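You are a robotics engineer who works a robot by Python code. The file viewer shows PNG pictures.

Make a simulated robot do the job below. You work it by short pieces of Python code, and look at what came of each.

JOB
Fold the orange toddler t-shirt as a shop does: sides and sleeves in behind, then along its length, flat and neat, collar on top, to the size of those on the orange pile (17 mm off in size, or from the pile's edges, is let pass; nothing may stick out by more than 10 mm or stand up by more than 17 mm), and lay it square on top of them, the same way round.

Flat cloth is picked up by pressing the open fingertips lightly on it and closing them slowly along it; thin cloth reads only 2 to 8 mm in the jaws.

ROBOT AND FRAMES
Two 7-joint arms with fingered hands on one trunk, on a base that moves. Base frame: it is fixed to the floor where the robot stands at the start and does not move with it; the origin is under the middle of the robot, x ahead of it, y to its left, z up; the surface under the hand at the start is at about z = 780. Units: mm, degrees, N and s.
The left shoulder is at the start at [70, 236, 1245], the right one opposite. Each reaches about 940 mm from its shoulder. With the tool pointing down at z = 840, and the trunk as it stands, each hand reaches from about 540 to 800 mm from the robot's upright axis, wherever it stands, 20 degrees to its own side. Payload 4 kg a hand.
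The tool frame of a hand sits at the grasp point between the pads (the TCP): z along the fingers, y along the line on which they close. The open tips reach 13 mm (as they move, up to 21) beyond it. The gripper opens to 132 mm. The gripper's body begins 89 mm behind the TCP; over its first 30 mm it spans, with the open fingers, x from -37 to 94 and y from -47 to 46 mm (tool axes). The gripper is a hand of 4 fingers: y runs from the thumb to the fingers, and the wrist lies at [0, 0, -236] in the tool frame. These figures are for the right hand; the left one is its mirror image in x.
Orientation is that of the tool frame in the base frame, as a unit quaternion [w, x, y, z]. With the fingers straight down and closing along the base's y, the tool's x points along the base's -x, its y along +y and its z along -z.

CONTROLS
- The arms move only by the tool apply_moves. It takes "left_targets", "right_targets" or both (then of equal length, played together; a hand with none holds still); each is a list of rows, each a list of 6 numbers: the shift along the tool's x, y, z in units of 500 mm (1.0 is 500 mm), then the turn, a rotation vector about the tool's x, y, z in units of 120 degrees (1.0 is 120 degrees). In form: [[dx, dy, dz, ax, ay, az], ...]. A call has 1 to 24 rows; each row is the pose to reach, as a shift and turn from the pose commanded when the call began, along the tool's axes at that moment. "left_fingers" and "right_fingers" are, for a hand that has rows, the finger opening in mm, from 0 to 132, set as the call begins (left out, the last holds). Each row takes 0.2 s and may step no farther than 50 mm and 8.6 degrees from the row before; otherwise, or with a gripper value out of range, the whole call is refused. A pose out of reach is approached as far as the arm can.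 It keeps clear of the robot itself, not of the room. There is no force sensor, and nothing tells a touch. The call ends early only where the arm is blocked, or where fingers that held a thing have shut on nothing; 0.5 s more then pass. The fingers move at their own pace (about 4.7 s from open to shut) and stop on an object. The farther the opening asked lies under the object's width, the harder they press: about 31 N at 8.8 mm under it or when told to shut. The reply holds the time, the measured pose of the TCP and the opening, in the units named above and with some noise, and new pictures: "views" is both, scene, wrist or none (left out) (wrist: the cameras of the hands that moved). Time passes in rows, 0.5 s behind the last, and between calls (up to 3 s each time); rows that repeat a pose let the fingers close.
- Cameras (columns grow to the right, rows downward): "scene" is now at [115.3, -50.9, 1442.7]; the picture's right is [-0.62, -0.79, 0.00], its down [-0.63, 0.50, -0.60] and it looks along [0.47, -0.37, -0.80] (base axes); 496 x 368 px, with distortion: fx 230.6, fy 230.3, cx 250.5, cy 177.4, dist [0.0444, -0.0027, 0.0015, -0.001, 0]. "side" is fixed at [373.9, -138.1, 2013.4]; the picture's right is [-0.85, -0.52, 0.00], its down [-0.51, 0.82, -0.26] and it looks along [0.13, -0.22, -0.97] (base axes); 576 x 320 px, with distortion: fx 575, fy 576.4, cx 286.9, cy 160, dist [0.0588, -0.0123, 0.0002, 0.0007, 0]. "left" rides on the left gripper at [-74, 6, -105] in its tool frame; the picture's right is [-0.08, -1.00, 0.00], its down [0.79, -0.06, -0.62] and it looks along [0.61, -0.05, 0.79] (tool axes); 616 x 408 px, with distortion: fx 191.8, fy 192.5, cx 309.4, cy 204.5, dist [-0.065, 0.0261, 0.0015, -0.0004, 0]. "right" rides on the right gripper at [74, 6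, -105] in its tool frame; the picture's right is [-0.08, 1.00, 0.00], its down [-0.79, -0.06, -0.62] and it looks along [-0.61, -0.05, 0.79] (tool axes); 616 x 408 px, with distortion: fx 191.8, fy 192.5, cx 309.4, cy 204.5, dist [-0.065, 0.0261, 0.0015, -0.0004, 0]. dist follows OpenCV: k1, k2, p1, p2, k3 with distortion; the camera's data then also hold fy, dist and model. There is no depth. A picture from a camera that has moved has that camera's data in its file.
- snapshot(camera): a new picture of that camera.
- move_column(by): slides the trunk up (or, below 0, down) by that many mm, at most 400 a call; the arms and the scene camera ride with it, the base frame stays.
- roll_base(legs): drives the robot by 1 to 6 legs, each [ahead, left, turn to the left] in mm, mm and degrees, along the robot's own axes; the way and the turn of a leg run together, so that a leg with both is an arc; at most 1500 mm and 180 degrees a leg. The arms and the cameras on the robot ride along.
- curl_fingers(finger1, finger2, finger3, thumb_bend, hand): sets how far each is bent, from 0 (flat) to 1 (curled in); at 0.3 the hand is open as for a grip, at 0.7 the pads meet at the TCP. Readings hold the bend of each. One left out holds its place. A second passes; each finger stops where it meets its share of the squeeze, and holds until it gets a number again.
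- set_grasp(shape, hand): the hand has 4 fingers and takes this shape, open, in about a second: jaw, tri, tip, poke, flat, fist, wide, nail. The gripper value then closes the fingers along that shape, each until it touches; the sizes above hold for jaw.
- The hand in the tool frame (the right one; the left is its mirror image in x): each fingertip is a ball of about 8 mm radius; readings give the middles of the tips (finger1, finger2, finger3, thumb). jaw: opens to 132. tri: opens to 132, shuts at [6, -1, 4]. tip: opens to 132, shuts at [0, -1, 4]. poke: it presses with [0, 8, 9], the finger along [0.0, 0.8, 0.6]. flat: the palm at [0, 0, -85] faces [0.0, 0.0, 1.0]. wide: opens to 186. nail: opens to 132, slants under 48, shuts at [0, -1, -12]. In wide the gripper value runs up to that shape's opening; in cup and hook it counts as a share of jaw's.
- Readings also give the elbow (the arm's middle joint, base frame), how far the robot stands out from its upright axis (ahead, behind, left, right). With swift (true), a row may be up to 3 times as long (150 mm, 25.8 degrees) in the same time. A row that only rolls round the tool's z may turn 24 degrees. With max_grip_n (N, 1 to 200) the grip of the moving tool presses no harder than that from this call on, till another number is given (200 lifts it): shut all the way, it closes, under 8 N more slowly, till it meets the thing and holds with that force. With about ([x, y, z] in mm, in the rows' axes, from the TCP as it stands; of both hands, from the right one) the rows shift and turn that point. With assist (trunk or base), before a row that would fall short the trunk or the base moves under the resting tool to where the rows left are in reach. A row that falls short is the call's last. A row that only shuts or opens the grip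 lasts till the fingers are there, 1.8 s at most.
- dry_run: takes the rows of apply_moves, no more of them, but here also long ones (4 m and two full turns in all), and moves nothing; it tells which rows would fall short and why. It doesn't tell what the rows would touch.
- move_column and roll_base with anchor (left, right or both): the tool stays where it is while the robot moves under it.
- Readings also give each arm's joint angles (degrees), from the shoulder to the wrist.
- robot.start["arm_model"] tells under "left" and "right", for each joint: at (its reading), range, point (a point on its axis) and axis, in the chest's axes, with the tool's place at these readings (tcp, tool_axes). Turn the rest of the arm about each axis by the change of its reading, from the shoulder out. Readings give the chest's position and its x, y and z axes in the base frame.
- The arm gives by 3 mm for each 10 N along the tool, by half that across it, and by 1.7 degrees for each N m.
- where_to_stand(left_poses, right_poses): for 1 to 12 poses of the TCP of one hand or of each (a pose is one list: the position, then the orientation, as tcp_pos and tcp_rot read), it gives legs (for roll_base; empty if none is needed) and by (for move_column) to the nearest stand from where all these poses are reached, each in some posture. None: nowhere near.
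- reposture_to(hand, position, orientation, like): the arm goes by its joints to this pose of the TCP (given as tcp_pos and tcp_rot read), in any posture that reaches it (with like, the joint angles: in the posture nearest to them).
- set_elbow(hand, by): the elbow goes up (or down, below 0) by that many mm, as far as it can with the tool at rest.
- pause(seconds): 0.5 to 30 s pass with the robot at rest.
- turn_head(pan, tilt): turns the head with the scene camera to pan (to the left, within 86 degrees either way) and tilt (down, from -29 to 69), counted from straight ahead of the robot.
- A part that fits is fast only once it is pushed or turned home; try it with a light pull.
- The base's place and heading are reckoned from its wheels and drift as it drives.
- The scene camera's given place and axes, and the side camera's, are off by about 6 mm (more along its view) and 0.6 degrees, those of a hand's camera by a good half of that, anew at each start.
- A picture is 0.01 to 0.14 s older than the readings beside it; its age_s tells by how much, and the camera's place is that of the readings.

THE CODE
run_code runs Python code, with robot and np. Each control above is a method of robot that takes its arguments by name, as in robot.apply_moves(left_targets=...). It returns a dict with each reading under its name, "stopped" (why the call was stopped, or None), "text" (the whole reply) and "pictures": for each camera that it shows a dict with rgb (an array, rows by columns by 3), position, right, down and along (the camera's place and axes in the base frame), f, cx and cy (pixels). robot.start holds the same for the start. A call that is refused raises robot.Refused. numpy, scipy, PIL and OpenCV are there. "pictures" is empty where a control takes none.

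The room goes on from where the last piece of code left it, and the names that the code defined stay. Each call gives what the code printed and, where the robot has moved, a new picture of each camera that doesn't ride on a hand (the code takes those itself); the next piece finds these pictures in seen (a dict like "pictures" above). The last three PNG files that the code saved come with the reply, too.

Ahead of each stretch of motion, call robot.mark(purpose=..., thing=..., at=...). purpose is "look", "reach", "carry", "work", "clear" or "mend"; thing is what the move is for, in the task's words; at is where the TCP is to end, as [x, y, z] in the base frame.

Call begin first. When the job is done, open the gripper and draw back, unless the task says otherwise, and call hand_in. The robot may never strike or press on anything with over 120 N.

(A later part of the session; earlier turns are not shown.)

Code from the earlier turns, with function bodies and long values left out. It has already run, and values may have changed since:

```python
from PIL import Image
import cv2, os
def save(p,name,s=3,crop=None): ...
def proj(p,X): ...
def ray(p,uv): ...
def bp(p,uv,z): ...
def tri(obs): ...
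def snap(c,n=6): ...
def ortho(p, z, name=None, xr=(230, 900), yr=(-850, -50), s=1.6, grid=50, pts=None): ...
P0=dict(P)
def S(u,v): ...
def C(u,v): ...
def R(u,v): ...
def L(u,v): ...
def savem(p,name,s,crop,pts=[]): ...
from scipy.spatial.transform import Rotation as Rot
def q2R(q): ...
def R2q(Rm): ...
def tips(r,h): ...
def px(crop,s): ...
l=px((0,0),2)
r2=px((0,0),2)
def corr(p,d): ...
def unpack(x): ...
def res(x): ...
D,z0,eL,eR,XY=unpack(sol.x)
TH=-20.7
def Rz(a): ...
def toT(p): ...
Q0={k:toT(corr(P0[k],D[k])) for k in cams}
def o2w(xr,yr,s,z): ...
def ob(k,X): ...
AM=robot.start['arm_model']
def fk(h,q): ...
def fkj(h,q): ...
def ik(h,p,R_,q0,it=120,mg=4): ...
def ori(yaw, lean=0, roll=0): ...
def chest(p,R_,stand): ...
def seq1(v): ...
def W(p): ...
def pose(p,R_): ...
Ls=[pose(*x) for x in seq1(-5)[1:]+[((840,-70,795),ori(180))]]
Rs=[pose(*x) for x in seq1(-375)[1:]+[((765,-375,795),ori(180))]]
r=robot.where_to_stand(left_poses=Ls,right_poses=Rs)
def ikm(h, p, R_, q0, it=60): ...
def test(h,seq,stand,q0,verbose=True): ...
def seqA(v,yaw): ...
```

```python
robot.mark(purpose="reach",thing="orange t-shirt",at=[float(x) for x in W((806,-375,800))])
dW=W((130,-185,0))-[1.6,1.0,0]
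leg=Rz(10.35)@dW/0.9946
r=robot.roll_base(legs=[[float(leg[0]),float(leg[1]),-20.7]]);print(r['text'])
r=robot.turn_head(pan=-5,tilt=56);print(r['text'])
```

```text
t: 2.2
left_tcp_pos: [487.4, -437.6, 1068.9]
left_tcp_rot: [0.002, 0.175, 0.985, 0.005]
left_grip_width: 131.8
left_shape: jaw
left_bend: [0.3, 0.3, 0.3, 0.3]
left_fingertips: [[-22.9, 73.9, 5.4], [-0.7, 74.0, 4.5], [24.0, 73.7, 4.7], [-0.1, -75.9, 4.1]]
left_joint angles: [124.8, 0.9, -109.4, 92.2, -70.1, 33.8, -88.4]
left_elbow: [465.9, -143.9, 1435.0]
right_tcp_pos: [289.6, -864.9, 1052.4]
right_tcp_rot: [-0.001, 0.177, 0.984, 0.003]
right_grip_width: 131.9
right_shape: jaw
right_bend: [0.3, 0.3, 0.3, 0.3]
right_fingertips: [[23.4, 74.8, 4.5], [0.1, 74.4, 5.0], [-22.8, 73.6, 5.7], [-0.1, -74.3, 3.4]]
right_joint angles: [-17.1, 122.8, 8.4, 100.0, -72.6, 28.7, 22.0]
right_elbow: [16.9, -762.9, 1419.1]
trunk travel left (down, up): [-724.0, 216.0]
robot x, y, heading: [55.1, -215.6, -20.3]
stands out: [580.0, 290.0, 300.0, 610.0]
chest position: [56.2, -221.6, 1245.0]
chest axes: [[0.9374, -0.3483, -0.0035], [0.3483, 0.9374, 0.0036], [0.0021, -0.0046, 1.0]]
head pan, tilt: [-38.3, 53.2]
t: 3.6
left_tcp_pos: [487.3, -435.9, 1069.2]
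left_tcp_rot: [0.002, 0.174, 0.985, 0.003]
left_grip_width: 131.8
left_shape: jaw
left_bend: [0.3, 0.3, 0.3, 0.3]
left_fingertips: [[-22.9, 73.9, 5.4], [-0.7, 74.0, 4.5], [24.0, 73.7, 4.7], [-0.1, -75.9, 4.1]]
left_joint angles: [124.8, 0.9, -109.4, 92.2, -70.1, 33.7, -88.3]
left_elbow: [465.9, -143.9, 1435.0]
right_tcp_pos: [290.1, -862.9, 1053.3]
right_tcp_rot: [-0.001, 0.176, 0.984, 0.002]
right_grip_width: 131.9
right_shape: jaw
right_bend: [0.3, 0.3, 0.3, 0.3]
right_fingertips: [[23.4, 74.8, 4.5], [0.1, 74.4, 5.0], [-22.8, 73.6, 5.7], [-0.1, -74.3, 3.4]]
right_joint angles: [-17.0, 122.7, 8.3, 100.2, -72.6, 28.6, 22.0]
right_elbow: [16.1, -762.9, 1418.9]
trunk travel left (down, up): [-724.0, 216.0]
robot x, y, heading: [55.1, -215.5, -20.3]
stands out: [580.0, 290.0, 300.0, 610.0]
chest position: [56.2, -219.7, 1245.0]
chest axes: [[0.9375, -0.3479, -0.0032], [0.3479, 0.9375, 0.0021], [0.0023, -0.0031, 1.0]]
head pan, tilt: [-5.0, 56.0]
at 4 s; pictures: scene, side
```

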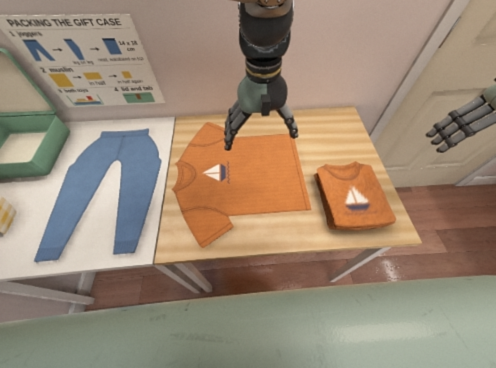

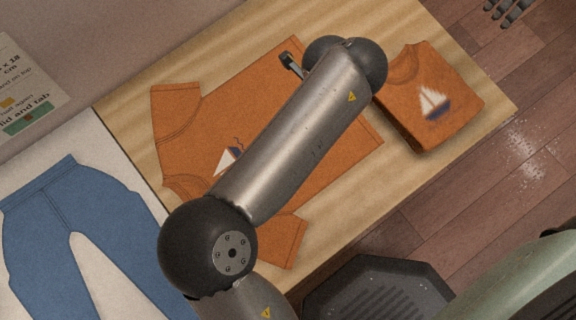

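```python
from scipy.spatial.transform import Slerp
from scipy.interpolate import PchipInterpolator, CubicSpline
LAST=r
def meas(h,r=None):
    r=r or LAST
    return Rz(-TH)@np.array(r[h+'_tcp_pos']),Rz(-TH)@q2R(r[h+'_tcp_rot'])
CMD={h:meas(h) for h in('left','right')}
def rowsfor(h,poses):
    p0,R0=CMD[h]
    return [[float(x) for x in np.r_[R0.T@(np.array(p)-p0)/500,np.degrees(Rot.from_matrix(R0.T@R_).as_rotvec())/120]] for p,R_ in poses]
def path(h,wps,n,ease=True,ts=None,start=None):
    pts=[start or CMD[h]]+list(wps)
    Pp=np.array([np.array(p,float) for p,_ in pts]);Rr=Rot.from_matrix([R_ for _,R_ in pts])
    if ts is None:
        d=np.linalg.norm(np.diff(Pp,axis=0),axis=1)+np.degrees((Rr[:-1].inv()*Rr[1:]).magnitude())*1.0+1e-6
        ts=np.r_[0,np.cumsum(d)]/d.sum()
    f=PchipInterpolator(ts,Pp);sl=Slerp(ts,Rr)
    t=np.arange(1,n+1)/n
    if ease:
        a_=0.22;vm=1/(1-a_)
        t=np.where(t<a_,vm*t*t/(2*a_),np.where(t>1-a_,1-vm*(1-t)**2/(2*a_),vm*(t-a_/2)))
    t=np.clip(t,0,1)
    return [(f(x),sl(x).as_matrix()) for x in t]
def show(r):
    for h in('left','right'):
        p,R_=meas(h,r)
        print(h,'pos',p.round(1),'err',(p-CMD[h][0]).round(1),'roterr',np.degrees(Rot.from_matrix(R_@CMD[h][1].T).as_rotvec()).round(1),'w',r[h+'_grip_width'],'q',np.round(r[h+'_joint angles']),'tips',np.array(r[h+'_fingertips'])[:,1:].tolist())
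    print('t',r['t'],'stopped',r['stopped'],'chest z',r['chest position'][2])
def go(L=None,R=None,lf=None,rf=None,quiet=False,**kw):
    global LAST
    n=len(L or R)
    for i in range(0,n,24):
        a_=dict(kw)
        if L: a_['left_targets']=rowsfor('left',L[i:i+24])
        if R: a_['right_targets']=rowsfor('right',R[i:i+24])
        if i==0 and lf is not None:a_['left_fingers']=lf
        if i==0 and rf is not None:a_['right_fingers']=rf
        r=robot.apply_moves(**a_);LAST=r
        if L:CMD['left']=(np.array(L[i:i+24][-1][0],float),L[i:i+24][-1][1])
        if R:CMD['right']=(np.array(R[i:i+24][-1][0],float),R[i:i+24][-1][1])
        if r['stopped']: print(r['text']);break
    if not quiet:show(r)
    return r
def dry(L=None,R=None):
    a_={}
    if L:a_['left_targets']=rowsfor('left',L)
    if R:a_['right_targets']=rowsfor('right',R)
    r=robot.dry_run(**a_);print(r['text']);return r
def look(c,n=4): return toT(corr(snap(c,n),D[c]))
def mark(purpose,thing,p): robot.mark(purpose=purpose,thing=thing,at=[float(x) for x in W(p)])
V={c:look(c) for c in('scene','side','left')}
ortho(V['scene'],z0+2,'o1.png',xr=(400,1050),yr=(-700,150))
ortho(V['left'],z0+2,'o2.png',xr=(400,1050),yr=(-700,150))
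ortho(V['side'],840,'o3.png',xr=(430,730),yr=(-650,-400),s=3,grid=25)
Lp=path('left',[((806,-5,880),ori(180))],16)
dry(L=Lp)
stand=(127.7,-182,0.4,1245)
test('right',seqA(-375,180),stand,[85,30,-100,60,-60,20,-50])
test('right',[((806,-375,880),ori(180))],stand,[85,30,-100,60,-60,20,-50])
```

```text
every row is in reach
left fingertips at the last pose, as now bent (base frame): [[691.0, -240.0, 876.0], [683.0, -262.0, 876.0], [675.0, -283.0, 876.0], [823.0, -315.0, 877.0]]
right [ 806 -375  795] [  86.    9. -124.   40.  -63.   23.  -52.] 20.5 elbow [ 411. -262.  -39.]
right [ 830 -375  960] [ 107.   23. -121.   72.  -62.   11.  -38.] 22.2 elbow [ 385. -346.   84.]
right [ 880 -375 1140] [ 123.   23. -121.   73.  -62.   11.  -38.] 21.8 elbow [ 351. -346.  168.]
right [ 700 -375  970] [ 112.   43. -120.  123.  -61.  -28.  -15.] 21.1 elbow [ 323. -451.   91.]
right [ 530 -375  810] [  81.   45. -124.  136.  -58.  -67.  -10.] 7.9 elbow [ 322. -462.  -56.]
right [840 -70 795] [  85.  -22. -146.   27.  -43.   40.  -16.] -65.9 elbow [379. -87. -50.]
right [ 806 -375  880] [  98.   13. -127.   52.  -66.   27.  -47.] 18.3 elbow [ 410. -284.   29.]
at 4 s; pictures: scene, side, o1.png, o2.png, o3.png
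```

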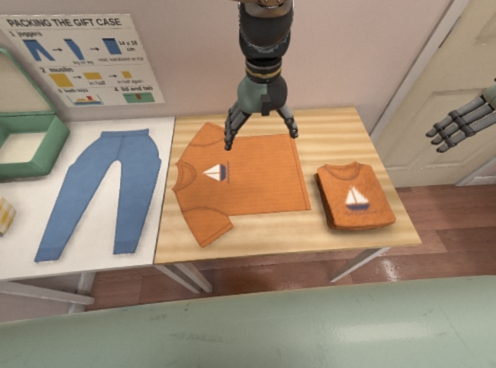

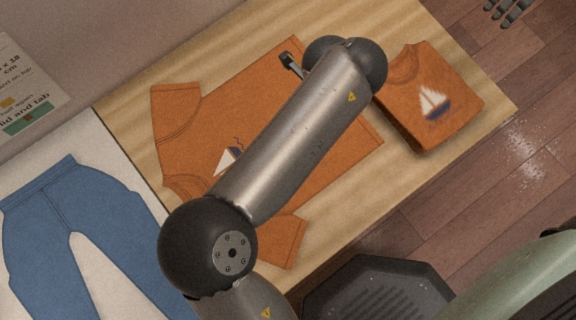

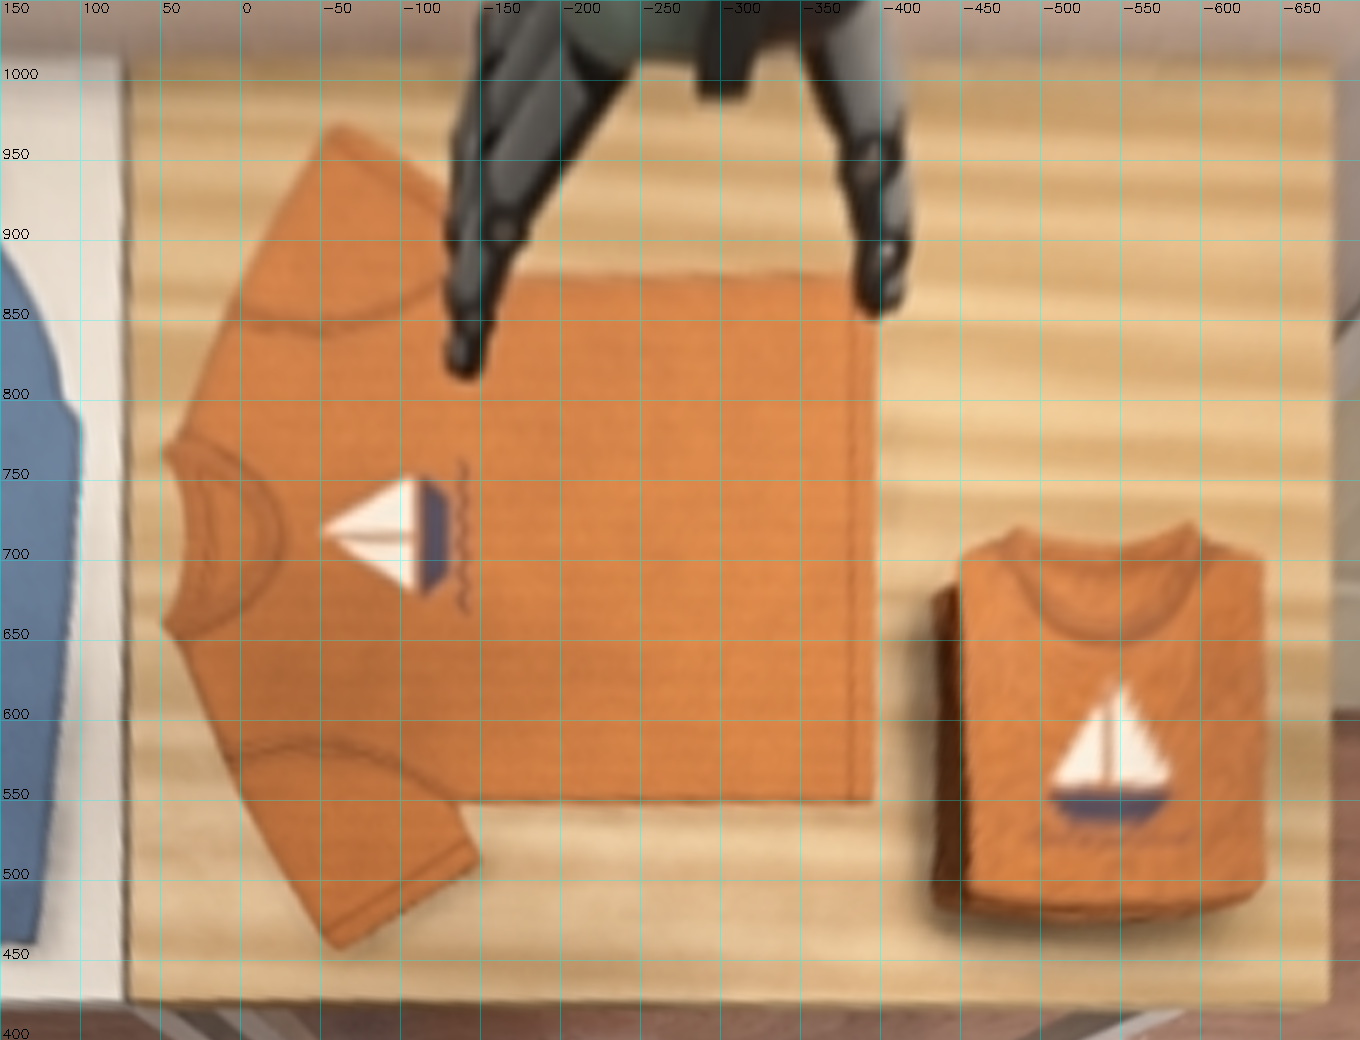

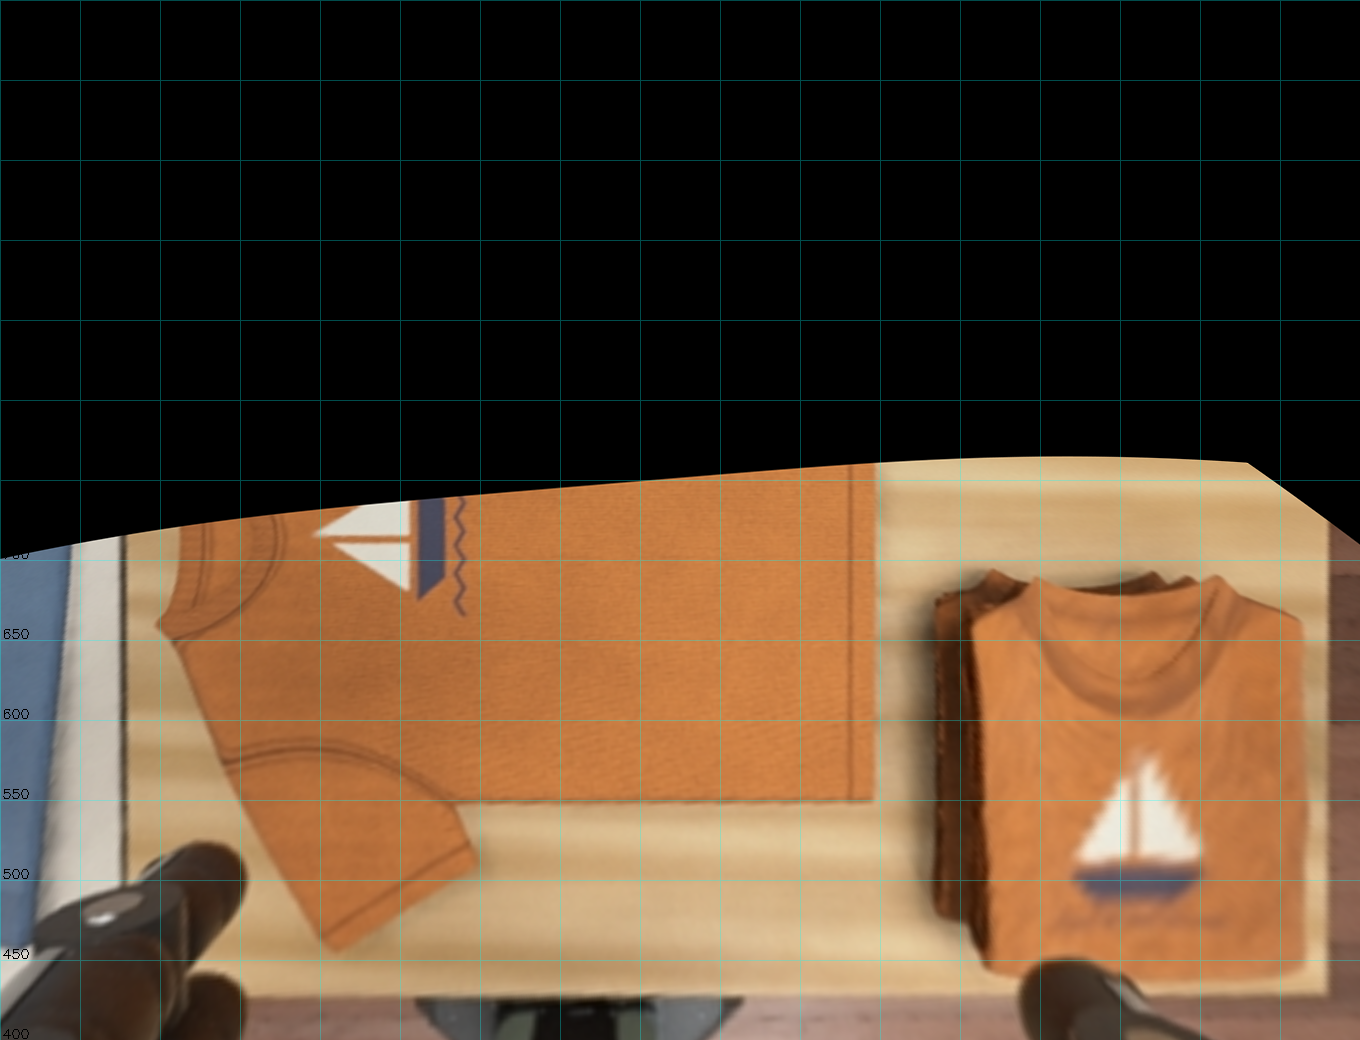

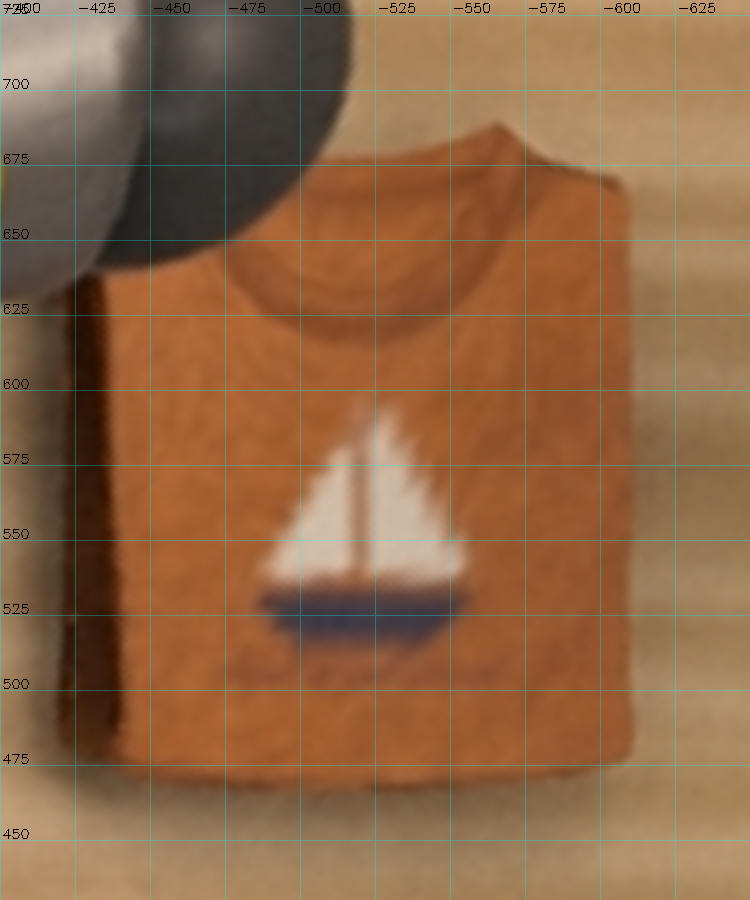

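```python
q0=np.array(LAST['right_joint angles'])
for tgt in [(804,-368,900),(780,-380,960),(740,-400,1000)]:
    q1,e,m,pts=ikm('right',*chest(tgt,ori(180),stand),[95,30,-110,60,-60,20,-50])
    print(tgt,q1.round())
    for t in np.linspace(0,1,7):
        p,R_,J,pts=fkj('right',q0+(q1-q0)*t);print('  ',(p+[127.7,-182,1245]).round(),R_[:,2].round(2),(pts[3]+[127.7,-182,1245]).round())
mark('reach','orange t-shirt, far shoulder',(804,0,800))
r=go(L=path('left',[((790,-10,930),ori(175)),((804,0,860),ori(180))],17),lf=46)
```

```text
(804, -368, 900) [ 100.   12. -128.   54.  -66.   29.  -45.]
   [ 567. -702. 1058.] [ 0. -0. -1.] [ 279. -704. 1421.]
   [ 526. -747.  974.] [ 0.09  0.26 -0.96] [ 220. -753. 1327.]
   [ 533. -682.  863.] [ 0.1   0.51 -0.86] [ 233. -760. 1216.]
   [ 577. -552.  791.] [-0.    0.66 -0.75] [ 311. -726. 1140.]
   [ 629. -428.  773.] [-0.16  0.63 -0.76] [ 415. -658. 1130.]
   [ 696. -366.  800.] [-0.21  0.39 -0.9 ] [ 502. -567. 1189.]
   [ 803. -373.  900.] [-0. -0. -1.] [ 536. -466. 1290.]
(780, -380, 960) [ 110.   18. -129.   67.  -67.   30.  -41.]
   [ 567. -702. 1058.] [ 0. -0. -1.] [ 279. -704. 1421.]
   [ 527. -737.  984.] [ 0.09  0.26 -0.96] [ 218. -752. 1332.]
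   [ 541. -667.  890.] [ 0.11  0.51 -0.85] [ 230. -761. 1228.]
   [ 590. -537.  838.] [ 0.01  0.66 -0.75] [ 308. -733. 1160.]
   [ 639. -416.  835.] [-0.15  0.64 -0.76] [ 412. -673. 1161.]
   [ 693. -361.  867.] [-0.19  0.4  -0.9 ] [ 494. -592. 1232.]
   [ 779. -385.  960.] [-0. -0. -1.] [ 518. -499. 1344.]
(740, -400, 1000) [ 118.   25. -129.   81.  -67.   29.  -36.]
   [ 567. -702. 1058.] [ 0. -0. -1.] [ 279. -704. 1421.]
   [ 527. -729.  995.] [ 0.09  0.24 -0.97] [ 215. -750. 1340.]
   [ 543. -657.  916.] [ 0.12  0.5  -0.86] [ 224. -762. 1243.]
   [ 591. -530.  879.] [ 0.02  0.65 -0.76] [ 298. -741. 1181.]
   [ 634. -415.  887.] [-0.12  0.62 -0.77] [ 398. -692. 1189.]
   [ 674. -367.  919.] [-0.17  0.39 -0.91] [ 474. -622. 1266.]
   [ 738. -404. 1000.] [-0. -0. -1.] [ 489. -540. 1383.]
left pos [803.    1.  860.6] err [-1.   1.   0.6] roterr [-0.1 -0.1 -0.3] w 46.1 q [  96.   12. -125.   53.  -65.   24.  -46.] tips [[30.8, 5.3], [31.9, 3.5], [30.6, 5.0], [-32.9, 2.8]]
right pos [ 576.4 -704.4 1053.3] err [0.  0.2 0. ] roterr [0. 0. 0.] w 131.9 q [-17. 123.   8. 100. -73.  29.  22.] tips [[74.8, 4.5], [74.4, 5.0], [73.6, 5.7], [-74.3, 3.4]]
t 7.9 stopped None chest z 1244.7
at 8 s; pictures: scene, side
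```

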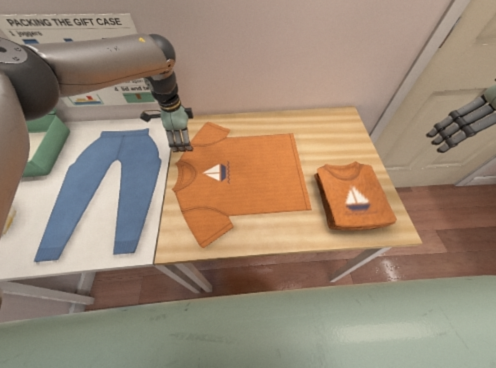

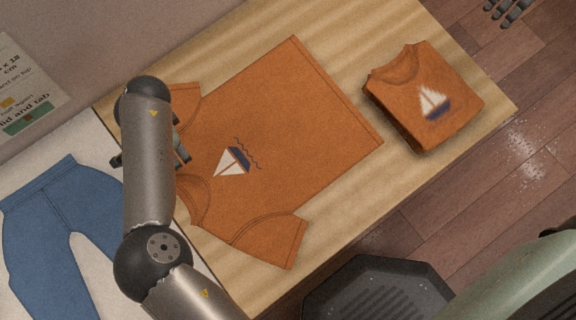

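```python
tgt=(740,-390,1060)
q1,e,m,pts=ikm('right',*chest(tgt,ori(180),stand),[95,30,-110,60,-60,20,-50]);print(q1.round(),m)
print([ (fkj('right',q0+(q1-q0)*t)[0]+[127.7,-182,1245]).round().tolist() for t in np.linspace(0,1,7)])
mark('reach','orange t-shirt, hem',(804,-368,800))
ps=pose(tgt,ori(180))
r=robot.reposture_to(hand='right',position=ps[:3],orientation=ps[3:],like=[float(x) for x in q1]);LAST=r
CMD['right']=(np.array(tgt,float),ori(180));show(r)
if not r['stopped'] and np.linalg.norm(meas('right')[0]-tgt)<5:
    r=go(R=path('right',[((795,-371,940),ori(180)),((804,-368,860),ori(180))],14),rf=46)
V={c:look(c) for c in('scene','side','left','right')}
Image.fromarray(np.hstack([V['left']['rgb'],V['right']['rgb']])).resize((1848,612)).save('a.png')
ortho(V['left'],z0+2,'o1.png',xr=(620,1000),yr=(-200,100),s=3,grid=25)
ortho(V['right'],z0+2,'o2.png',xr=(620,1000),yr=(-480,-180),s=3,grid=25)
```

```text
[ 125.   22. -132.   80.  -69.   37.  -37.] 14.760316529999244
[[567.0, -702.0, 1058.0], [529.0, -724.0, 998.0], [550.0, -642.0, 926.0], [602.0, -509.0, 903.0], [642.0, -394.0, 923.0], [679.0, -351.0, 965.0], [738.0, -395.0, 1060.0]]
left pos [803.7   1.7 861. ] err [-0.3  1.7  1. ] roterr [-0.1 -0.1 -0.3] w 46.1 q [  96.   12. -125.   53.  -65.   24.  -46.] tips [[30.8, 5.3], [31.9, 3.5], [30.6, 5.0], [-32.9, 2.8]]
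right pos [ 739.5 -389.9 1060. ] err [-0.5  0.1  0. ] roterr [-0.2 -0.  -0.2] w 131.9 q [ 125.   23. -129.   82.  -71.   35.  -36.] tips [[74.8, 4.5], [74.4, 5.0], [73.6, 5.7], [-74.3, 3.4]]
t 14.5 stopped None chest z 1244.2
left pos [803.8   1.9 861. ] err [-0.2  1.9  1. ] roterr [-0.2 -0.1 -0.3] w 46.1 q [  96.   12. -125.   54.  -65.   24.  -46.] tips [[30.8, 5.3], [31.9, 3.5], [30.6, 5.0], [-32.9, 2.8]]
right pos [ 803.5 -368.1  860.1] err [-0.5 -0.1  0.1] roterr [-0.3  0.1 -0.2] w 45.7 q [  97.   13. -126.   55.  -65.   24.  -44.] tips [[29.4, 5.3], [29.7, 4.9], [30.2, 5.3], [-32.5, 2.3]]
t 17.6 stopped None chest z 1244.6
at 18 s; pictures: scene, side, a.png, o1.png, o2.png
```

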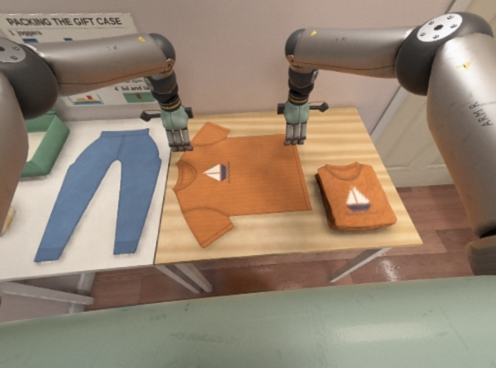

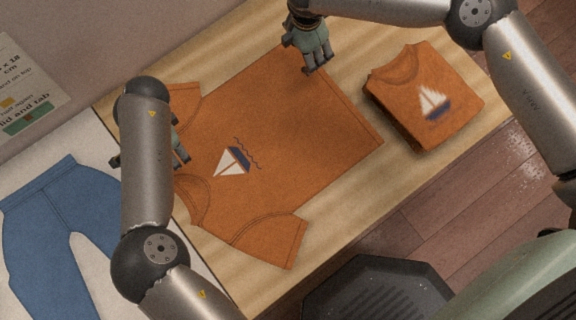

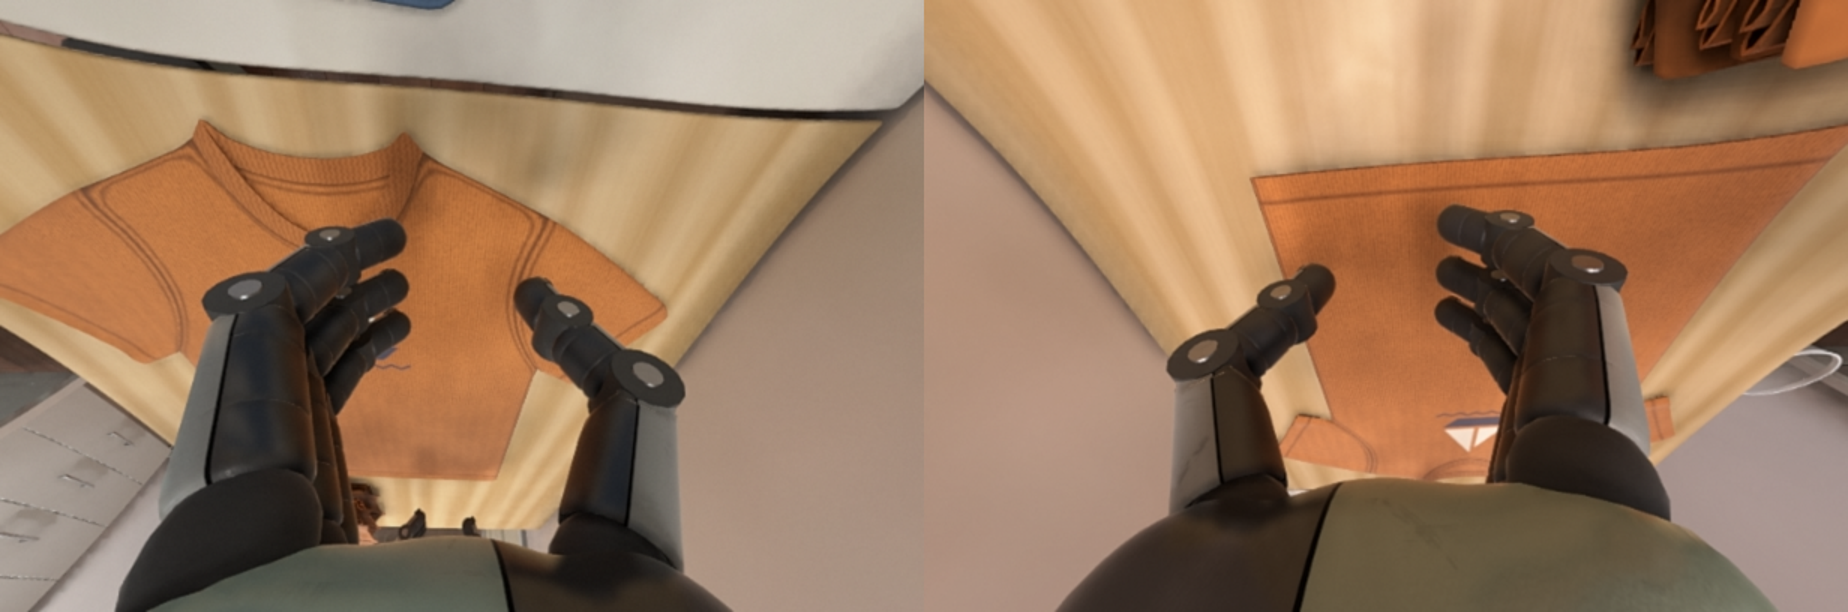

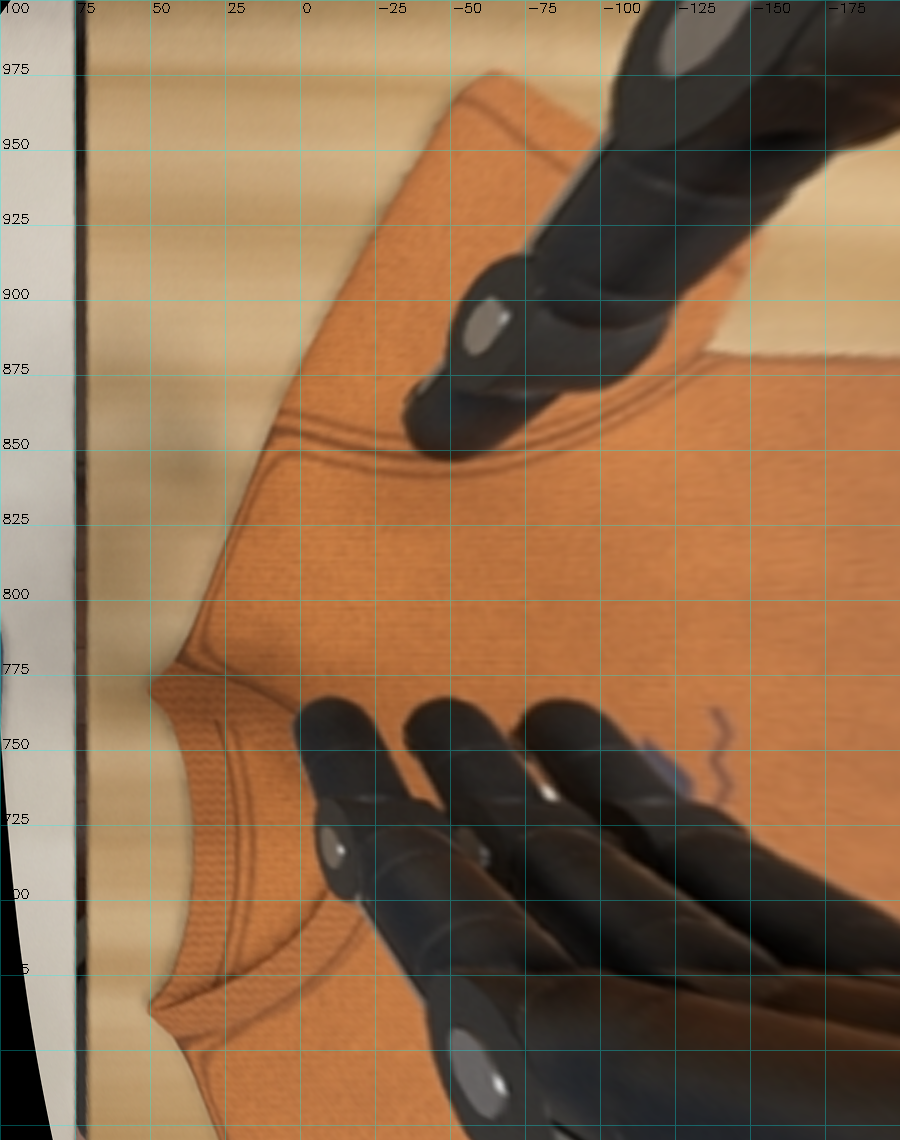

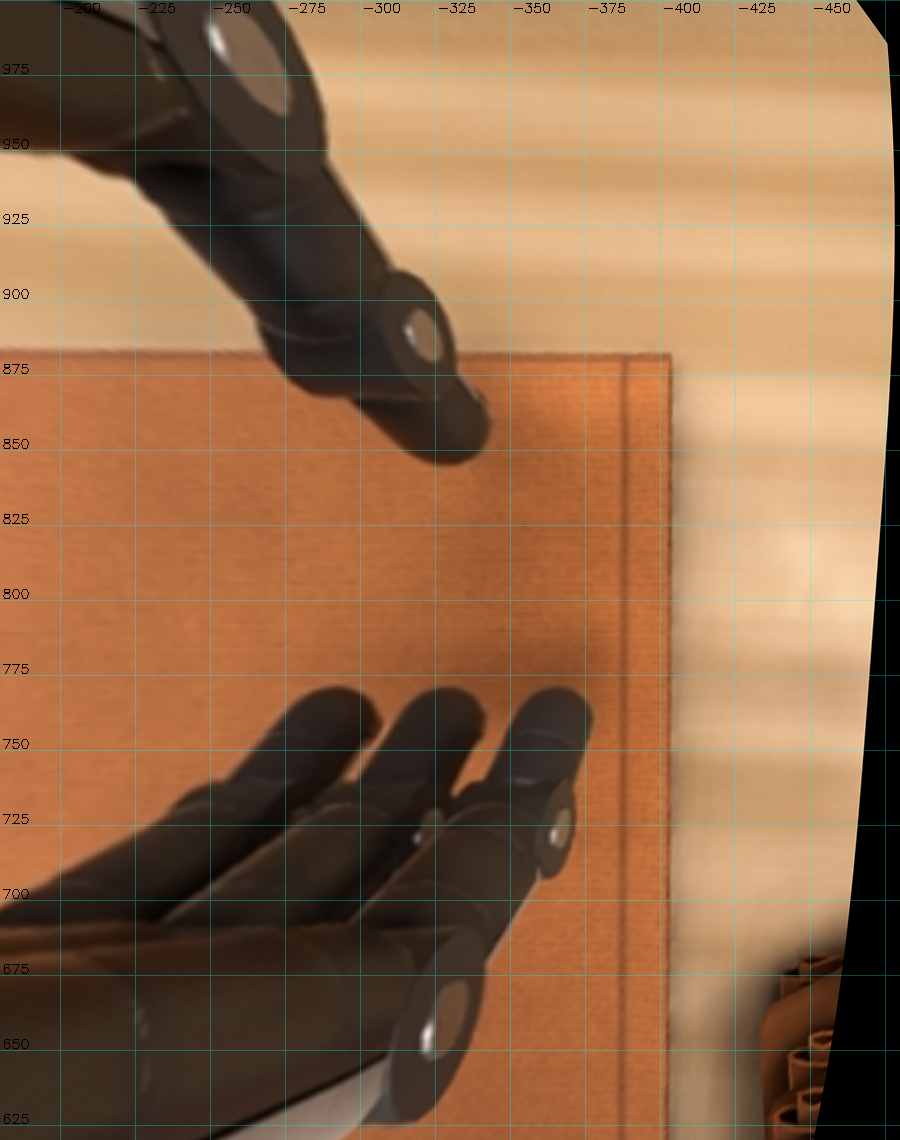

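```python
O1=ori(180,2)
r=go(L=path('left',[((807,0,802),O1)],7),R=path('right',[((807,-372,802),O1)],7))
```

```text
left pos [806.5   1.3 803.6] err [-0.5  1.3  1.6] roterr [-0.1  0.1 -0.2] w 46.1 q [  89.    6. -130.   40.  -63.   30.  -50.] tips [[30.8, 5.3], [31.9, 3.5], [30.6, 5.0], [-32.9, 2.8]]
right pos [ 807.  -371.2  802.5] err [0.  0.8 0.5] roterr [ 0.1 -0.3  0.1] w 45.7 q [  88.    8. -126.   41.  -64.   26.  -51.] tips [[29.4, 5.3], [29.7, 4.9], [30.2, 5.3], [-32.5, 2.3]]
t 20.1 stopped None chest z 1244.9
at 20 s; pictures: scene, side
```

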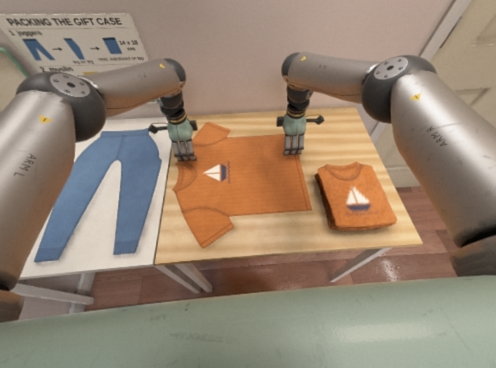

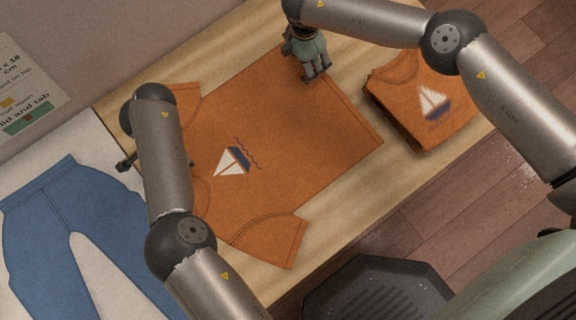

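```python
V2={c:look(c) for c in('left','right')}
def zfit(A,B,xr,yr,zs=np.arange(774,796,1.0)):
    sc=[]
    for z in zs:
        g=[]
        for p in(A,B):
            im=ortho(p,z,None,xr=xr,yr=yr,s=2,grid=0).astype(float)[...,1]
            im=cv2.GaussianBlur(im,(0,0),1.5)-cv2.GaussianBlur(im,(0,0),8);g.append(im/im.std())
        sc.append((g[0]*g[1]).mean())
    i=int(np.argmax(sc));return zs[i],round(sc[i],2)
print('left',zfit(V['left'],V2['left'],(640,700),(20,62)),zfit(V['left'],V2['left'],(570,640),(5,62)),zfit(V['left'],V2['left'],(880,960),(-20,60)))
print('right',zfit(V['right'],V2['right'],(860,900),(-420,-385)),zfit(V['right'],V2['right'],(640,720),(-420,-385)))
Image.fromarray(np.vstack([V2['left']['rgb'],V2['right']['rgb']])).resize((1232,1632),Image.BICUBIC).save('a.png')
```

```text
left (np.float64(788.0), np.float64(0.61)) (np.float64(775.0), np.float64(0.13)) (np.float64(788.0), np.float64(0.94))
right (np.float64(787.0), np.float64(0.88)) (np.float64(786.0), np.float64(0.92))
at 20 s; pictures: a.png
```

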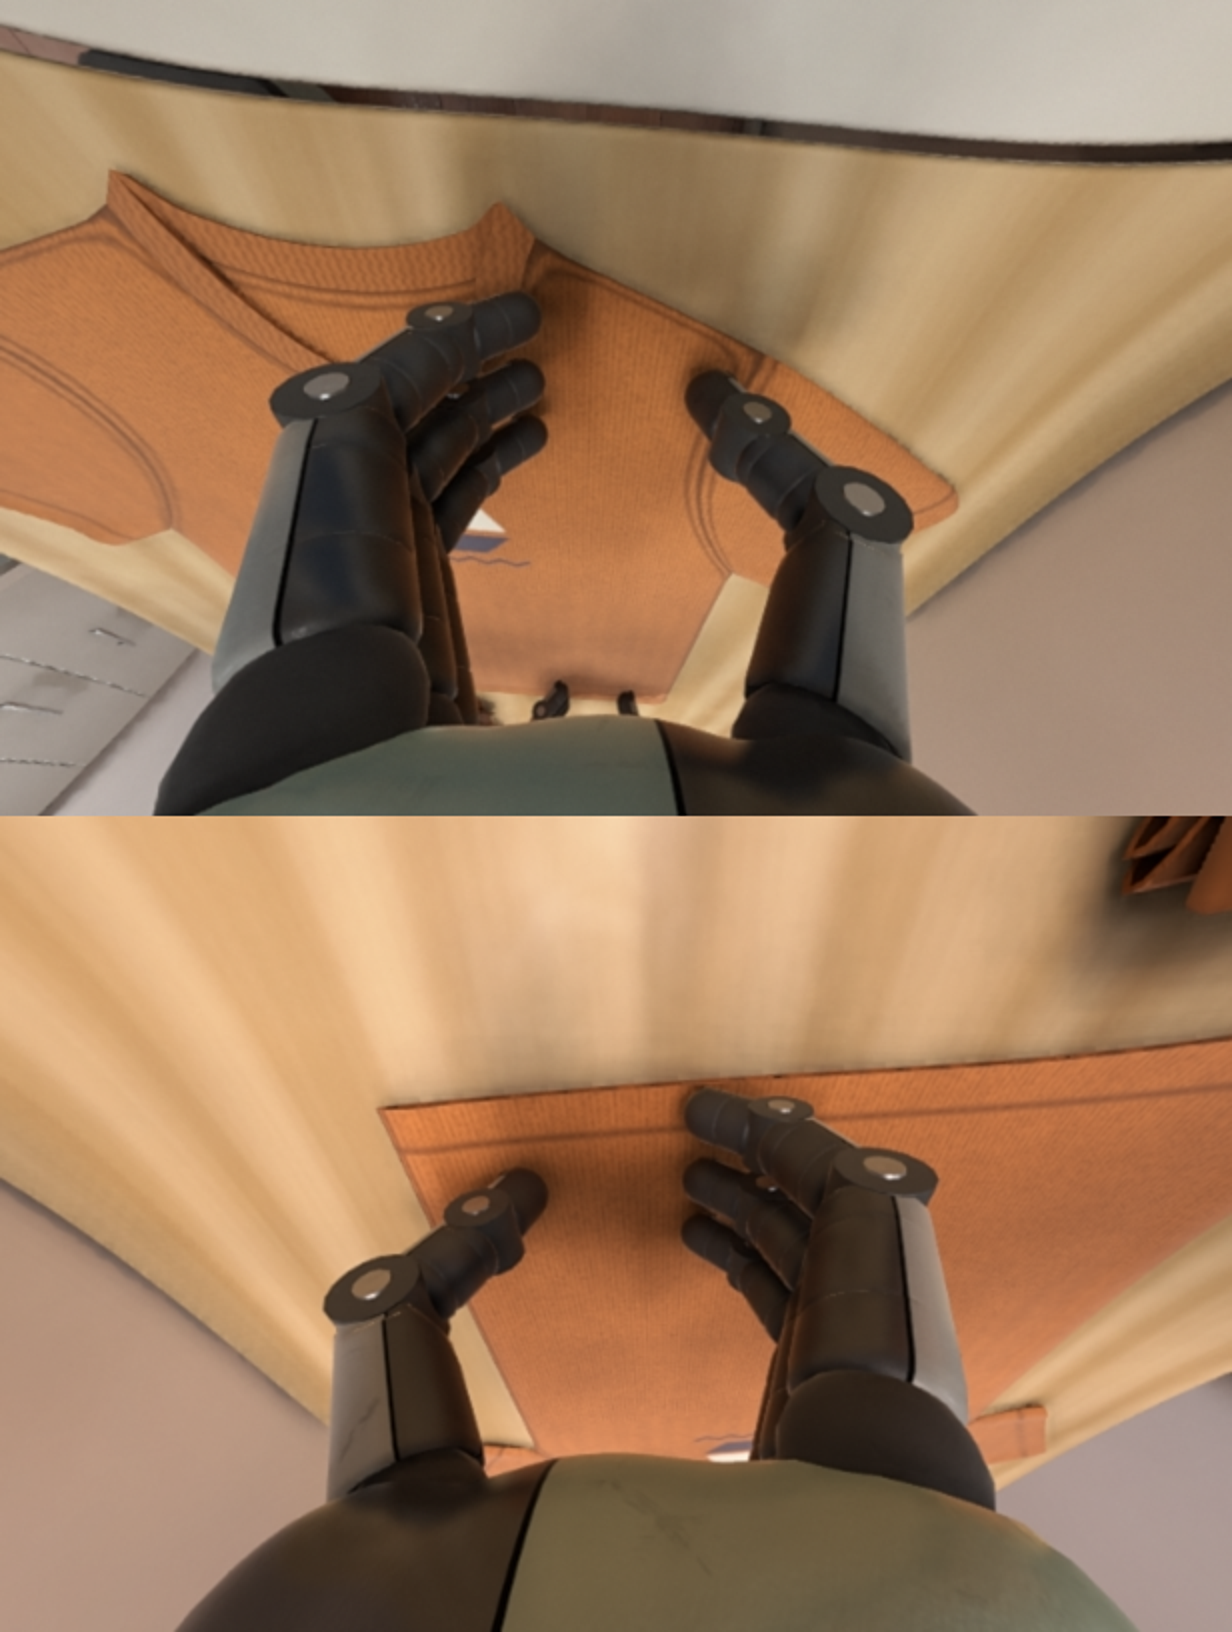

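```python
r=go(L=path('left',[((807,0,795.5),O1)],2,False),R=path('right',[((807,-372,796),O1)],2,False))
```

```text
left pos [805.6   1.4 797.9] err [-1.4  1.4  2.4] roterr [-0.1  0.  -0.2] w 46.1 q [  88.    5. -130.   38.  -62.   30.  -50.] tips [[30.8, 5.3], [31.9, 3.5], [30.6, 5.0], [-32.1, 3.4]]
right pos [ 808.5 -371.7  799.9] err [1.5 0.3 3.9] roterr [ 0.1 -0.4  0.1] w 45.7 q [  88.    7. -127.   39.  -64.   27.  -51.] tips [[30.4, 4.9], [30.9, 5.8], [30.3, 4.6], [-31.1, 2.9]]
t 21.0 stopped None chest z 1245.1
at 21 s; pictures: scene, side
```

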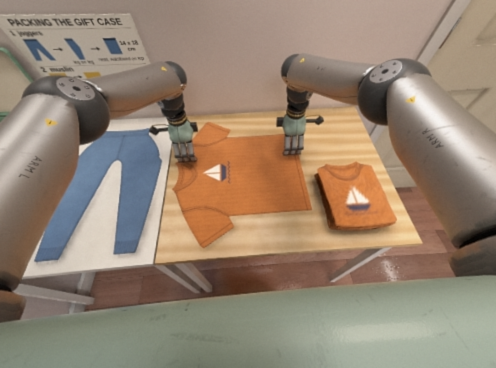

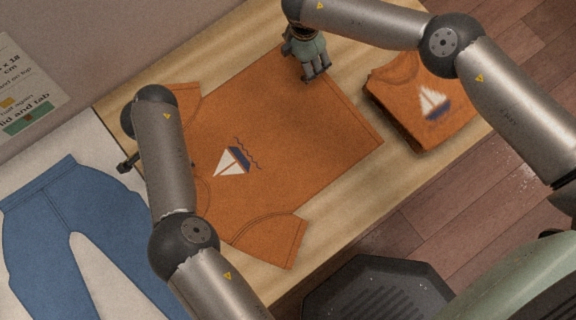

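```python
r=go(L=[((807,0,794.5),O1)]*10,R=[((807,-372,797.3),O1)]*10,lf=0,rf=0,max_grip_n=20)
def wr(name='a.png',n=2,s=2):
    global V2
    V2={c:look(c,n) for c in('left','right')}
    Image.fromarray(np.vstack([V2['left']['rgb'],V2['right']['rgb']])).resize((int(616*s),int(816*s)),Image.BICUBIC).save(name)
wr()
```

```text
left pos [805.5   1.3 798. ] err [-1.5  1.3  3.5] roterr [-0.1  0.  -0.3] w 0.0 q [  88.    5. -130.   38.  -62.   30.  -50.] tips [[0.0, 4.4], [5.1, 5.7], [0.7, 5.0], [-13.5, 4.3]]
right pos [ 807.9 -371.9  801. ] err [0.9 0.1 3.7] roterr [ 0.1 -0.3  0.1] w 0.0 q [  88.    7. -127.   39.  -64.   28.  -51.] tips [[6.1, 6.2], [6.8, 6.7], [4.7, 6.2], [-14.6, 3.7]]
t 23.5 stopped None chest z 1245.0
at 26 s; pictures: scene, side, a.png
```

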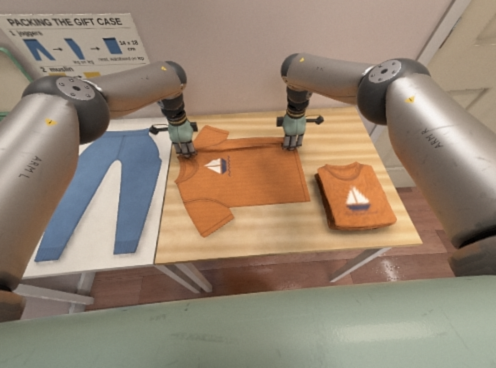

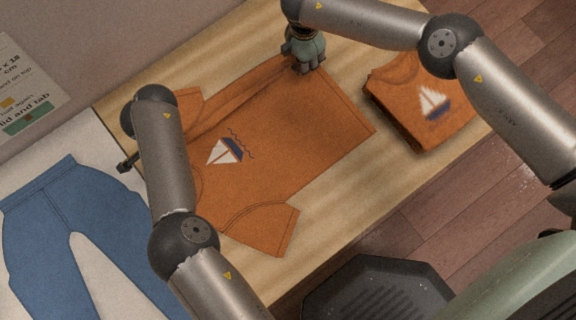

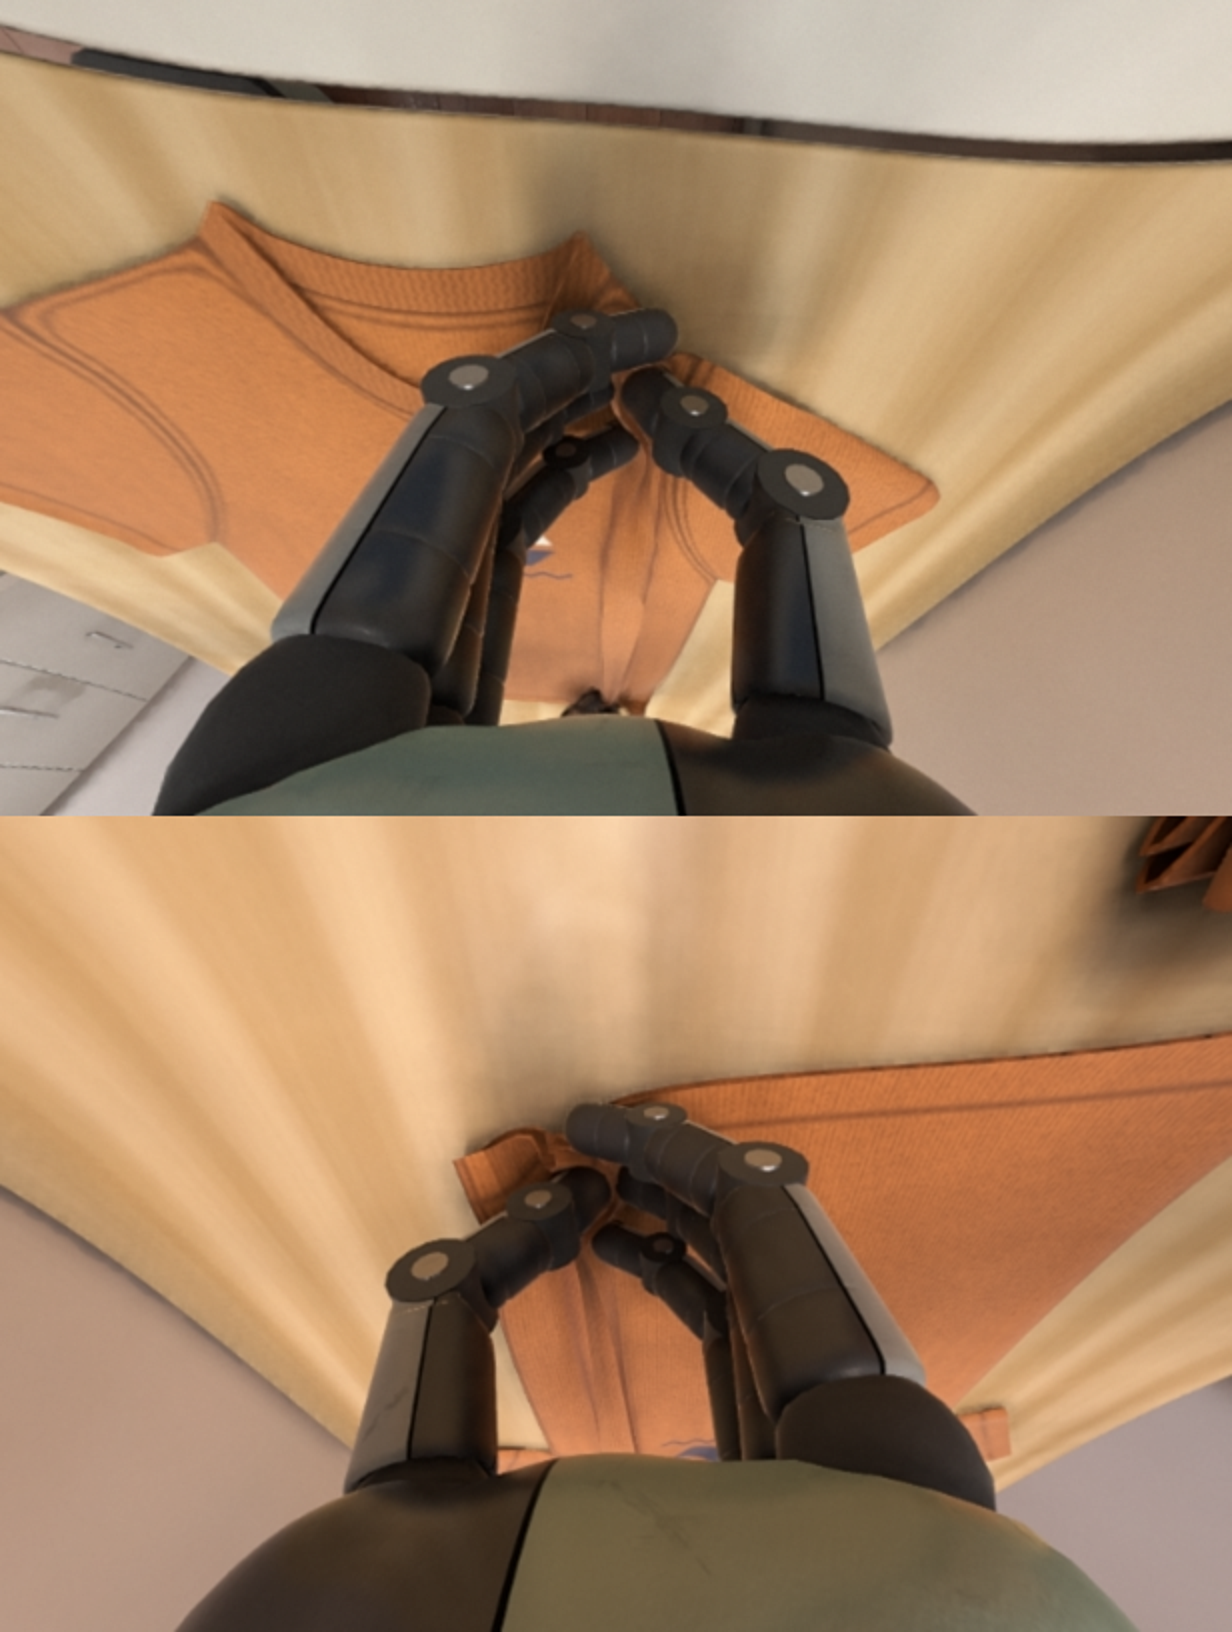

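```python
mark('work','orange t-shirt: turn over and fold the first side',(520,-186,810))
r=go(L=path('left',[((808,1,830),ori(180,0)),((822,5,960),ori(180,-12))],10),R=path('right',[((808,-372,830),ori(180,0)),((822,-368,960),ori(180,-12))],10))
wr()
```

```text
left pos [821.4   6.7 960.1] err [-0.6  1.7  0.1] roterr [-0.1 -0.1 -0.2] w 0.0 q [ 106.   22. -117.   72.  -66.   12.  -40.] tips [[-9.0, -0.3], [9.1, 7.4], [-4.6, 3.4], [-8.7, 2.6]]
right pos [ 821.8 -368.1  959.8] err [-0.2 -0.1 -0.2] roterr [-0.   0.3  0.2] w 0.0 q [ 105.   23. -115.   71.  -68.   10.  -40.] tips [[-5.6, 1.0], [8.5, 6.4], [-2.6, 2.9], [-7.8, 2.9]]
t 28.7 stopped None chest z 1245.0
at 29 s; pictures: scene, side, a.png
```

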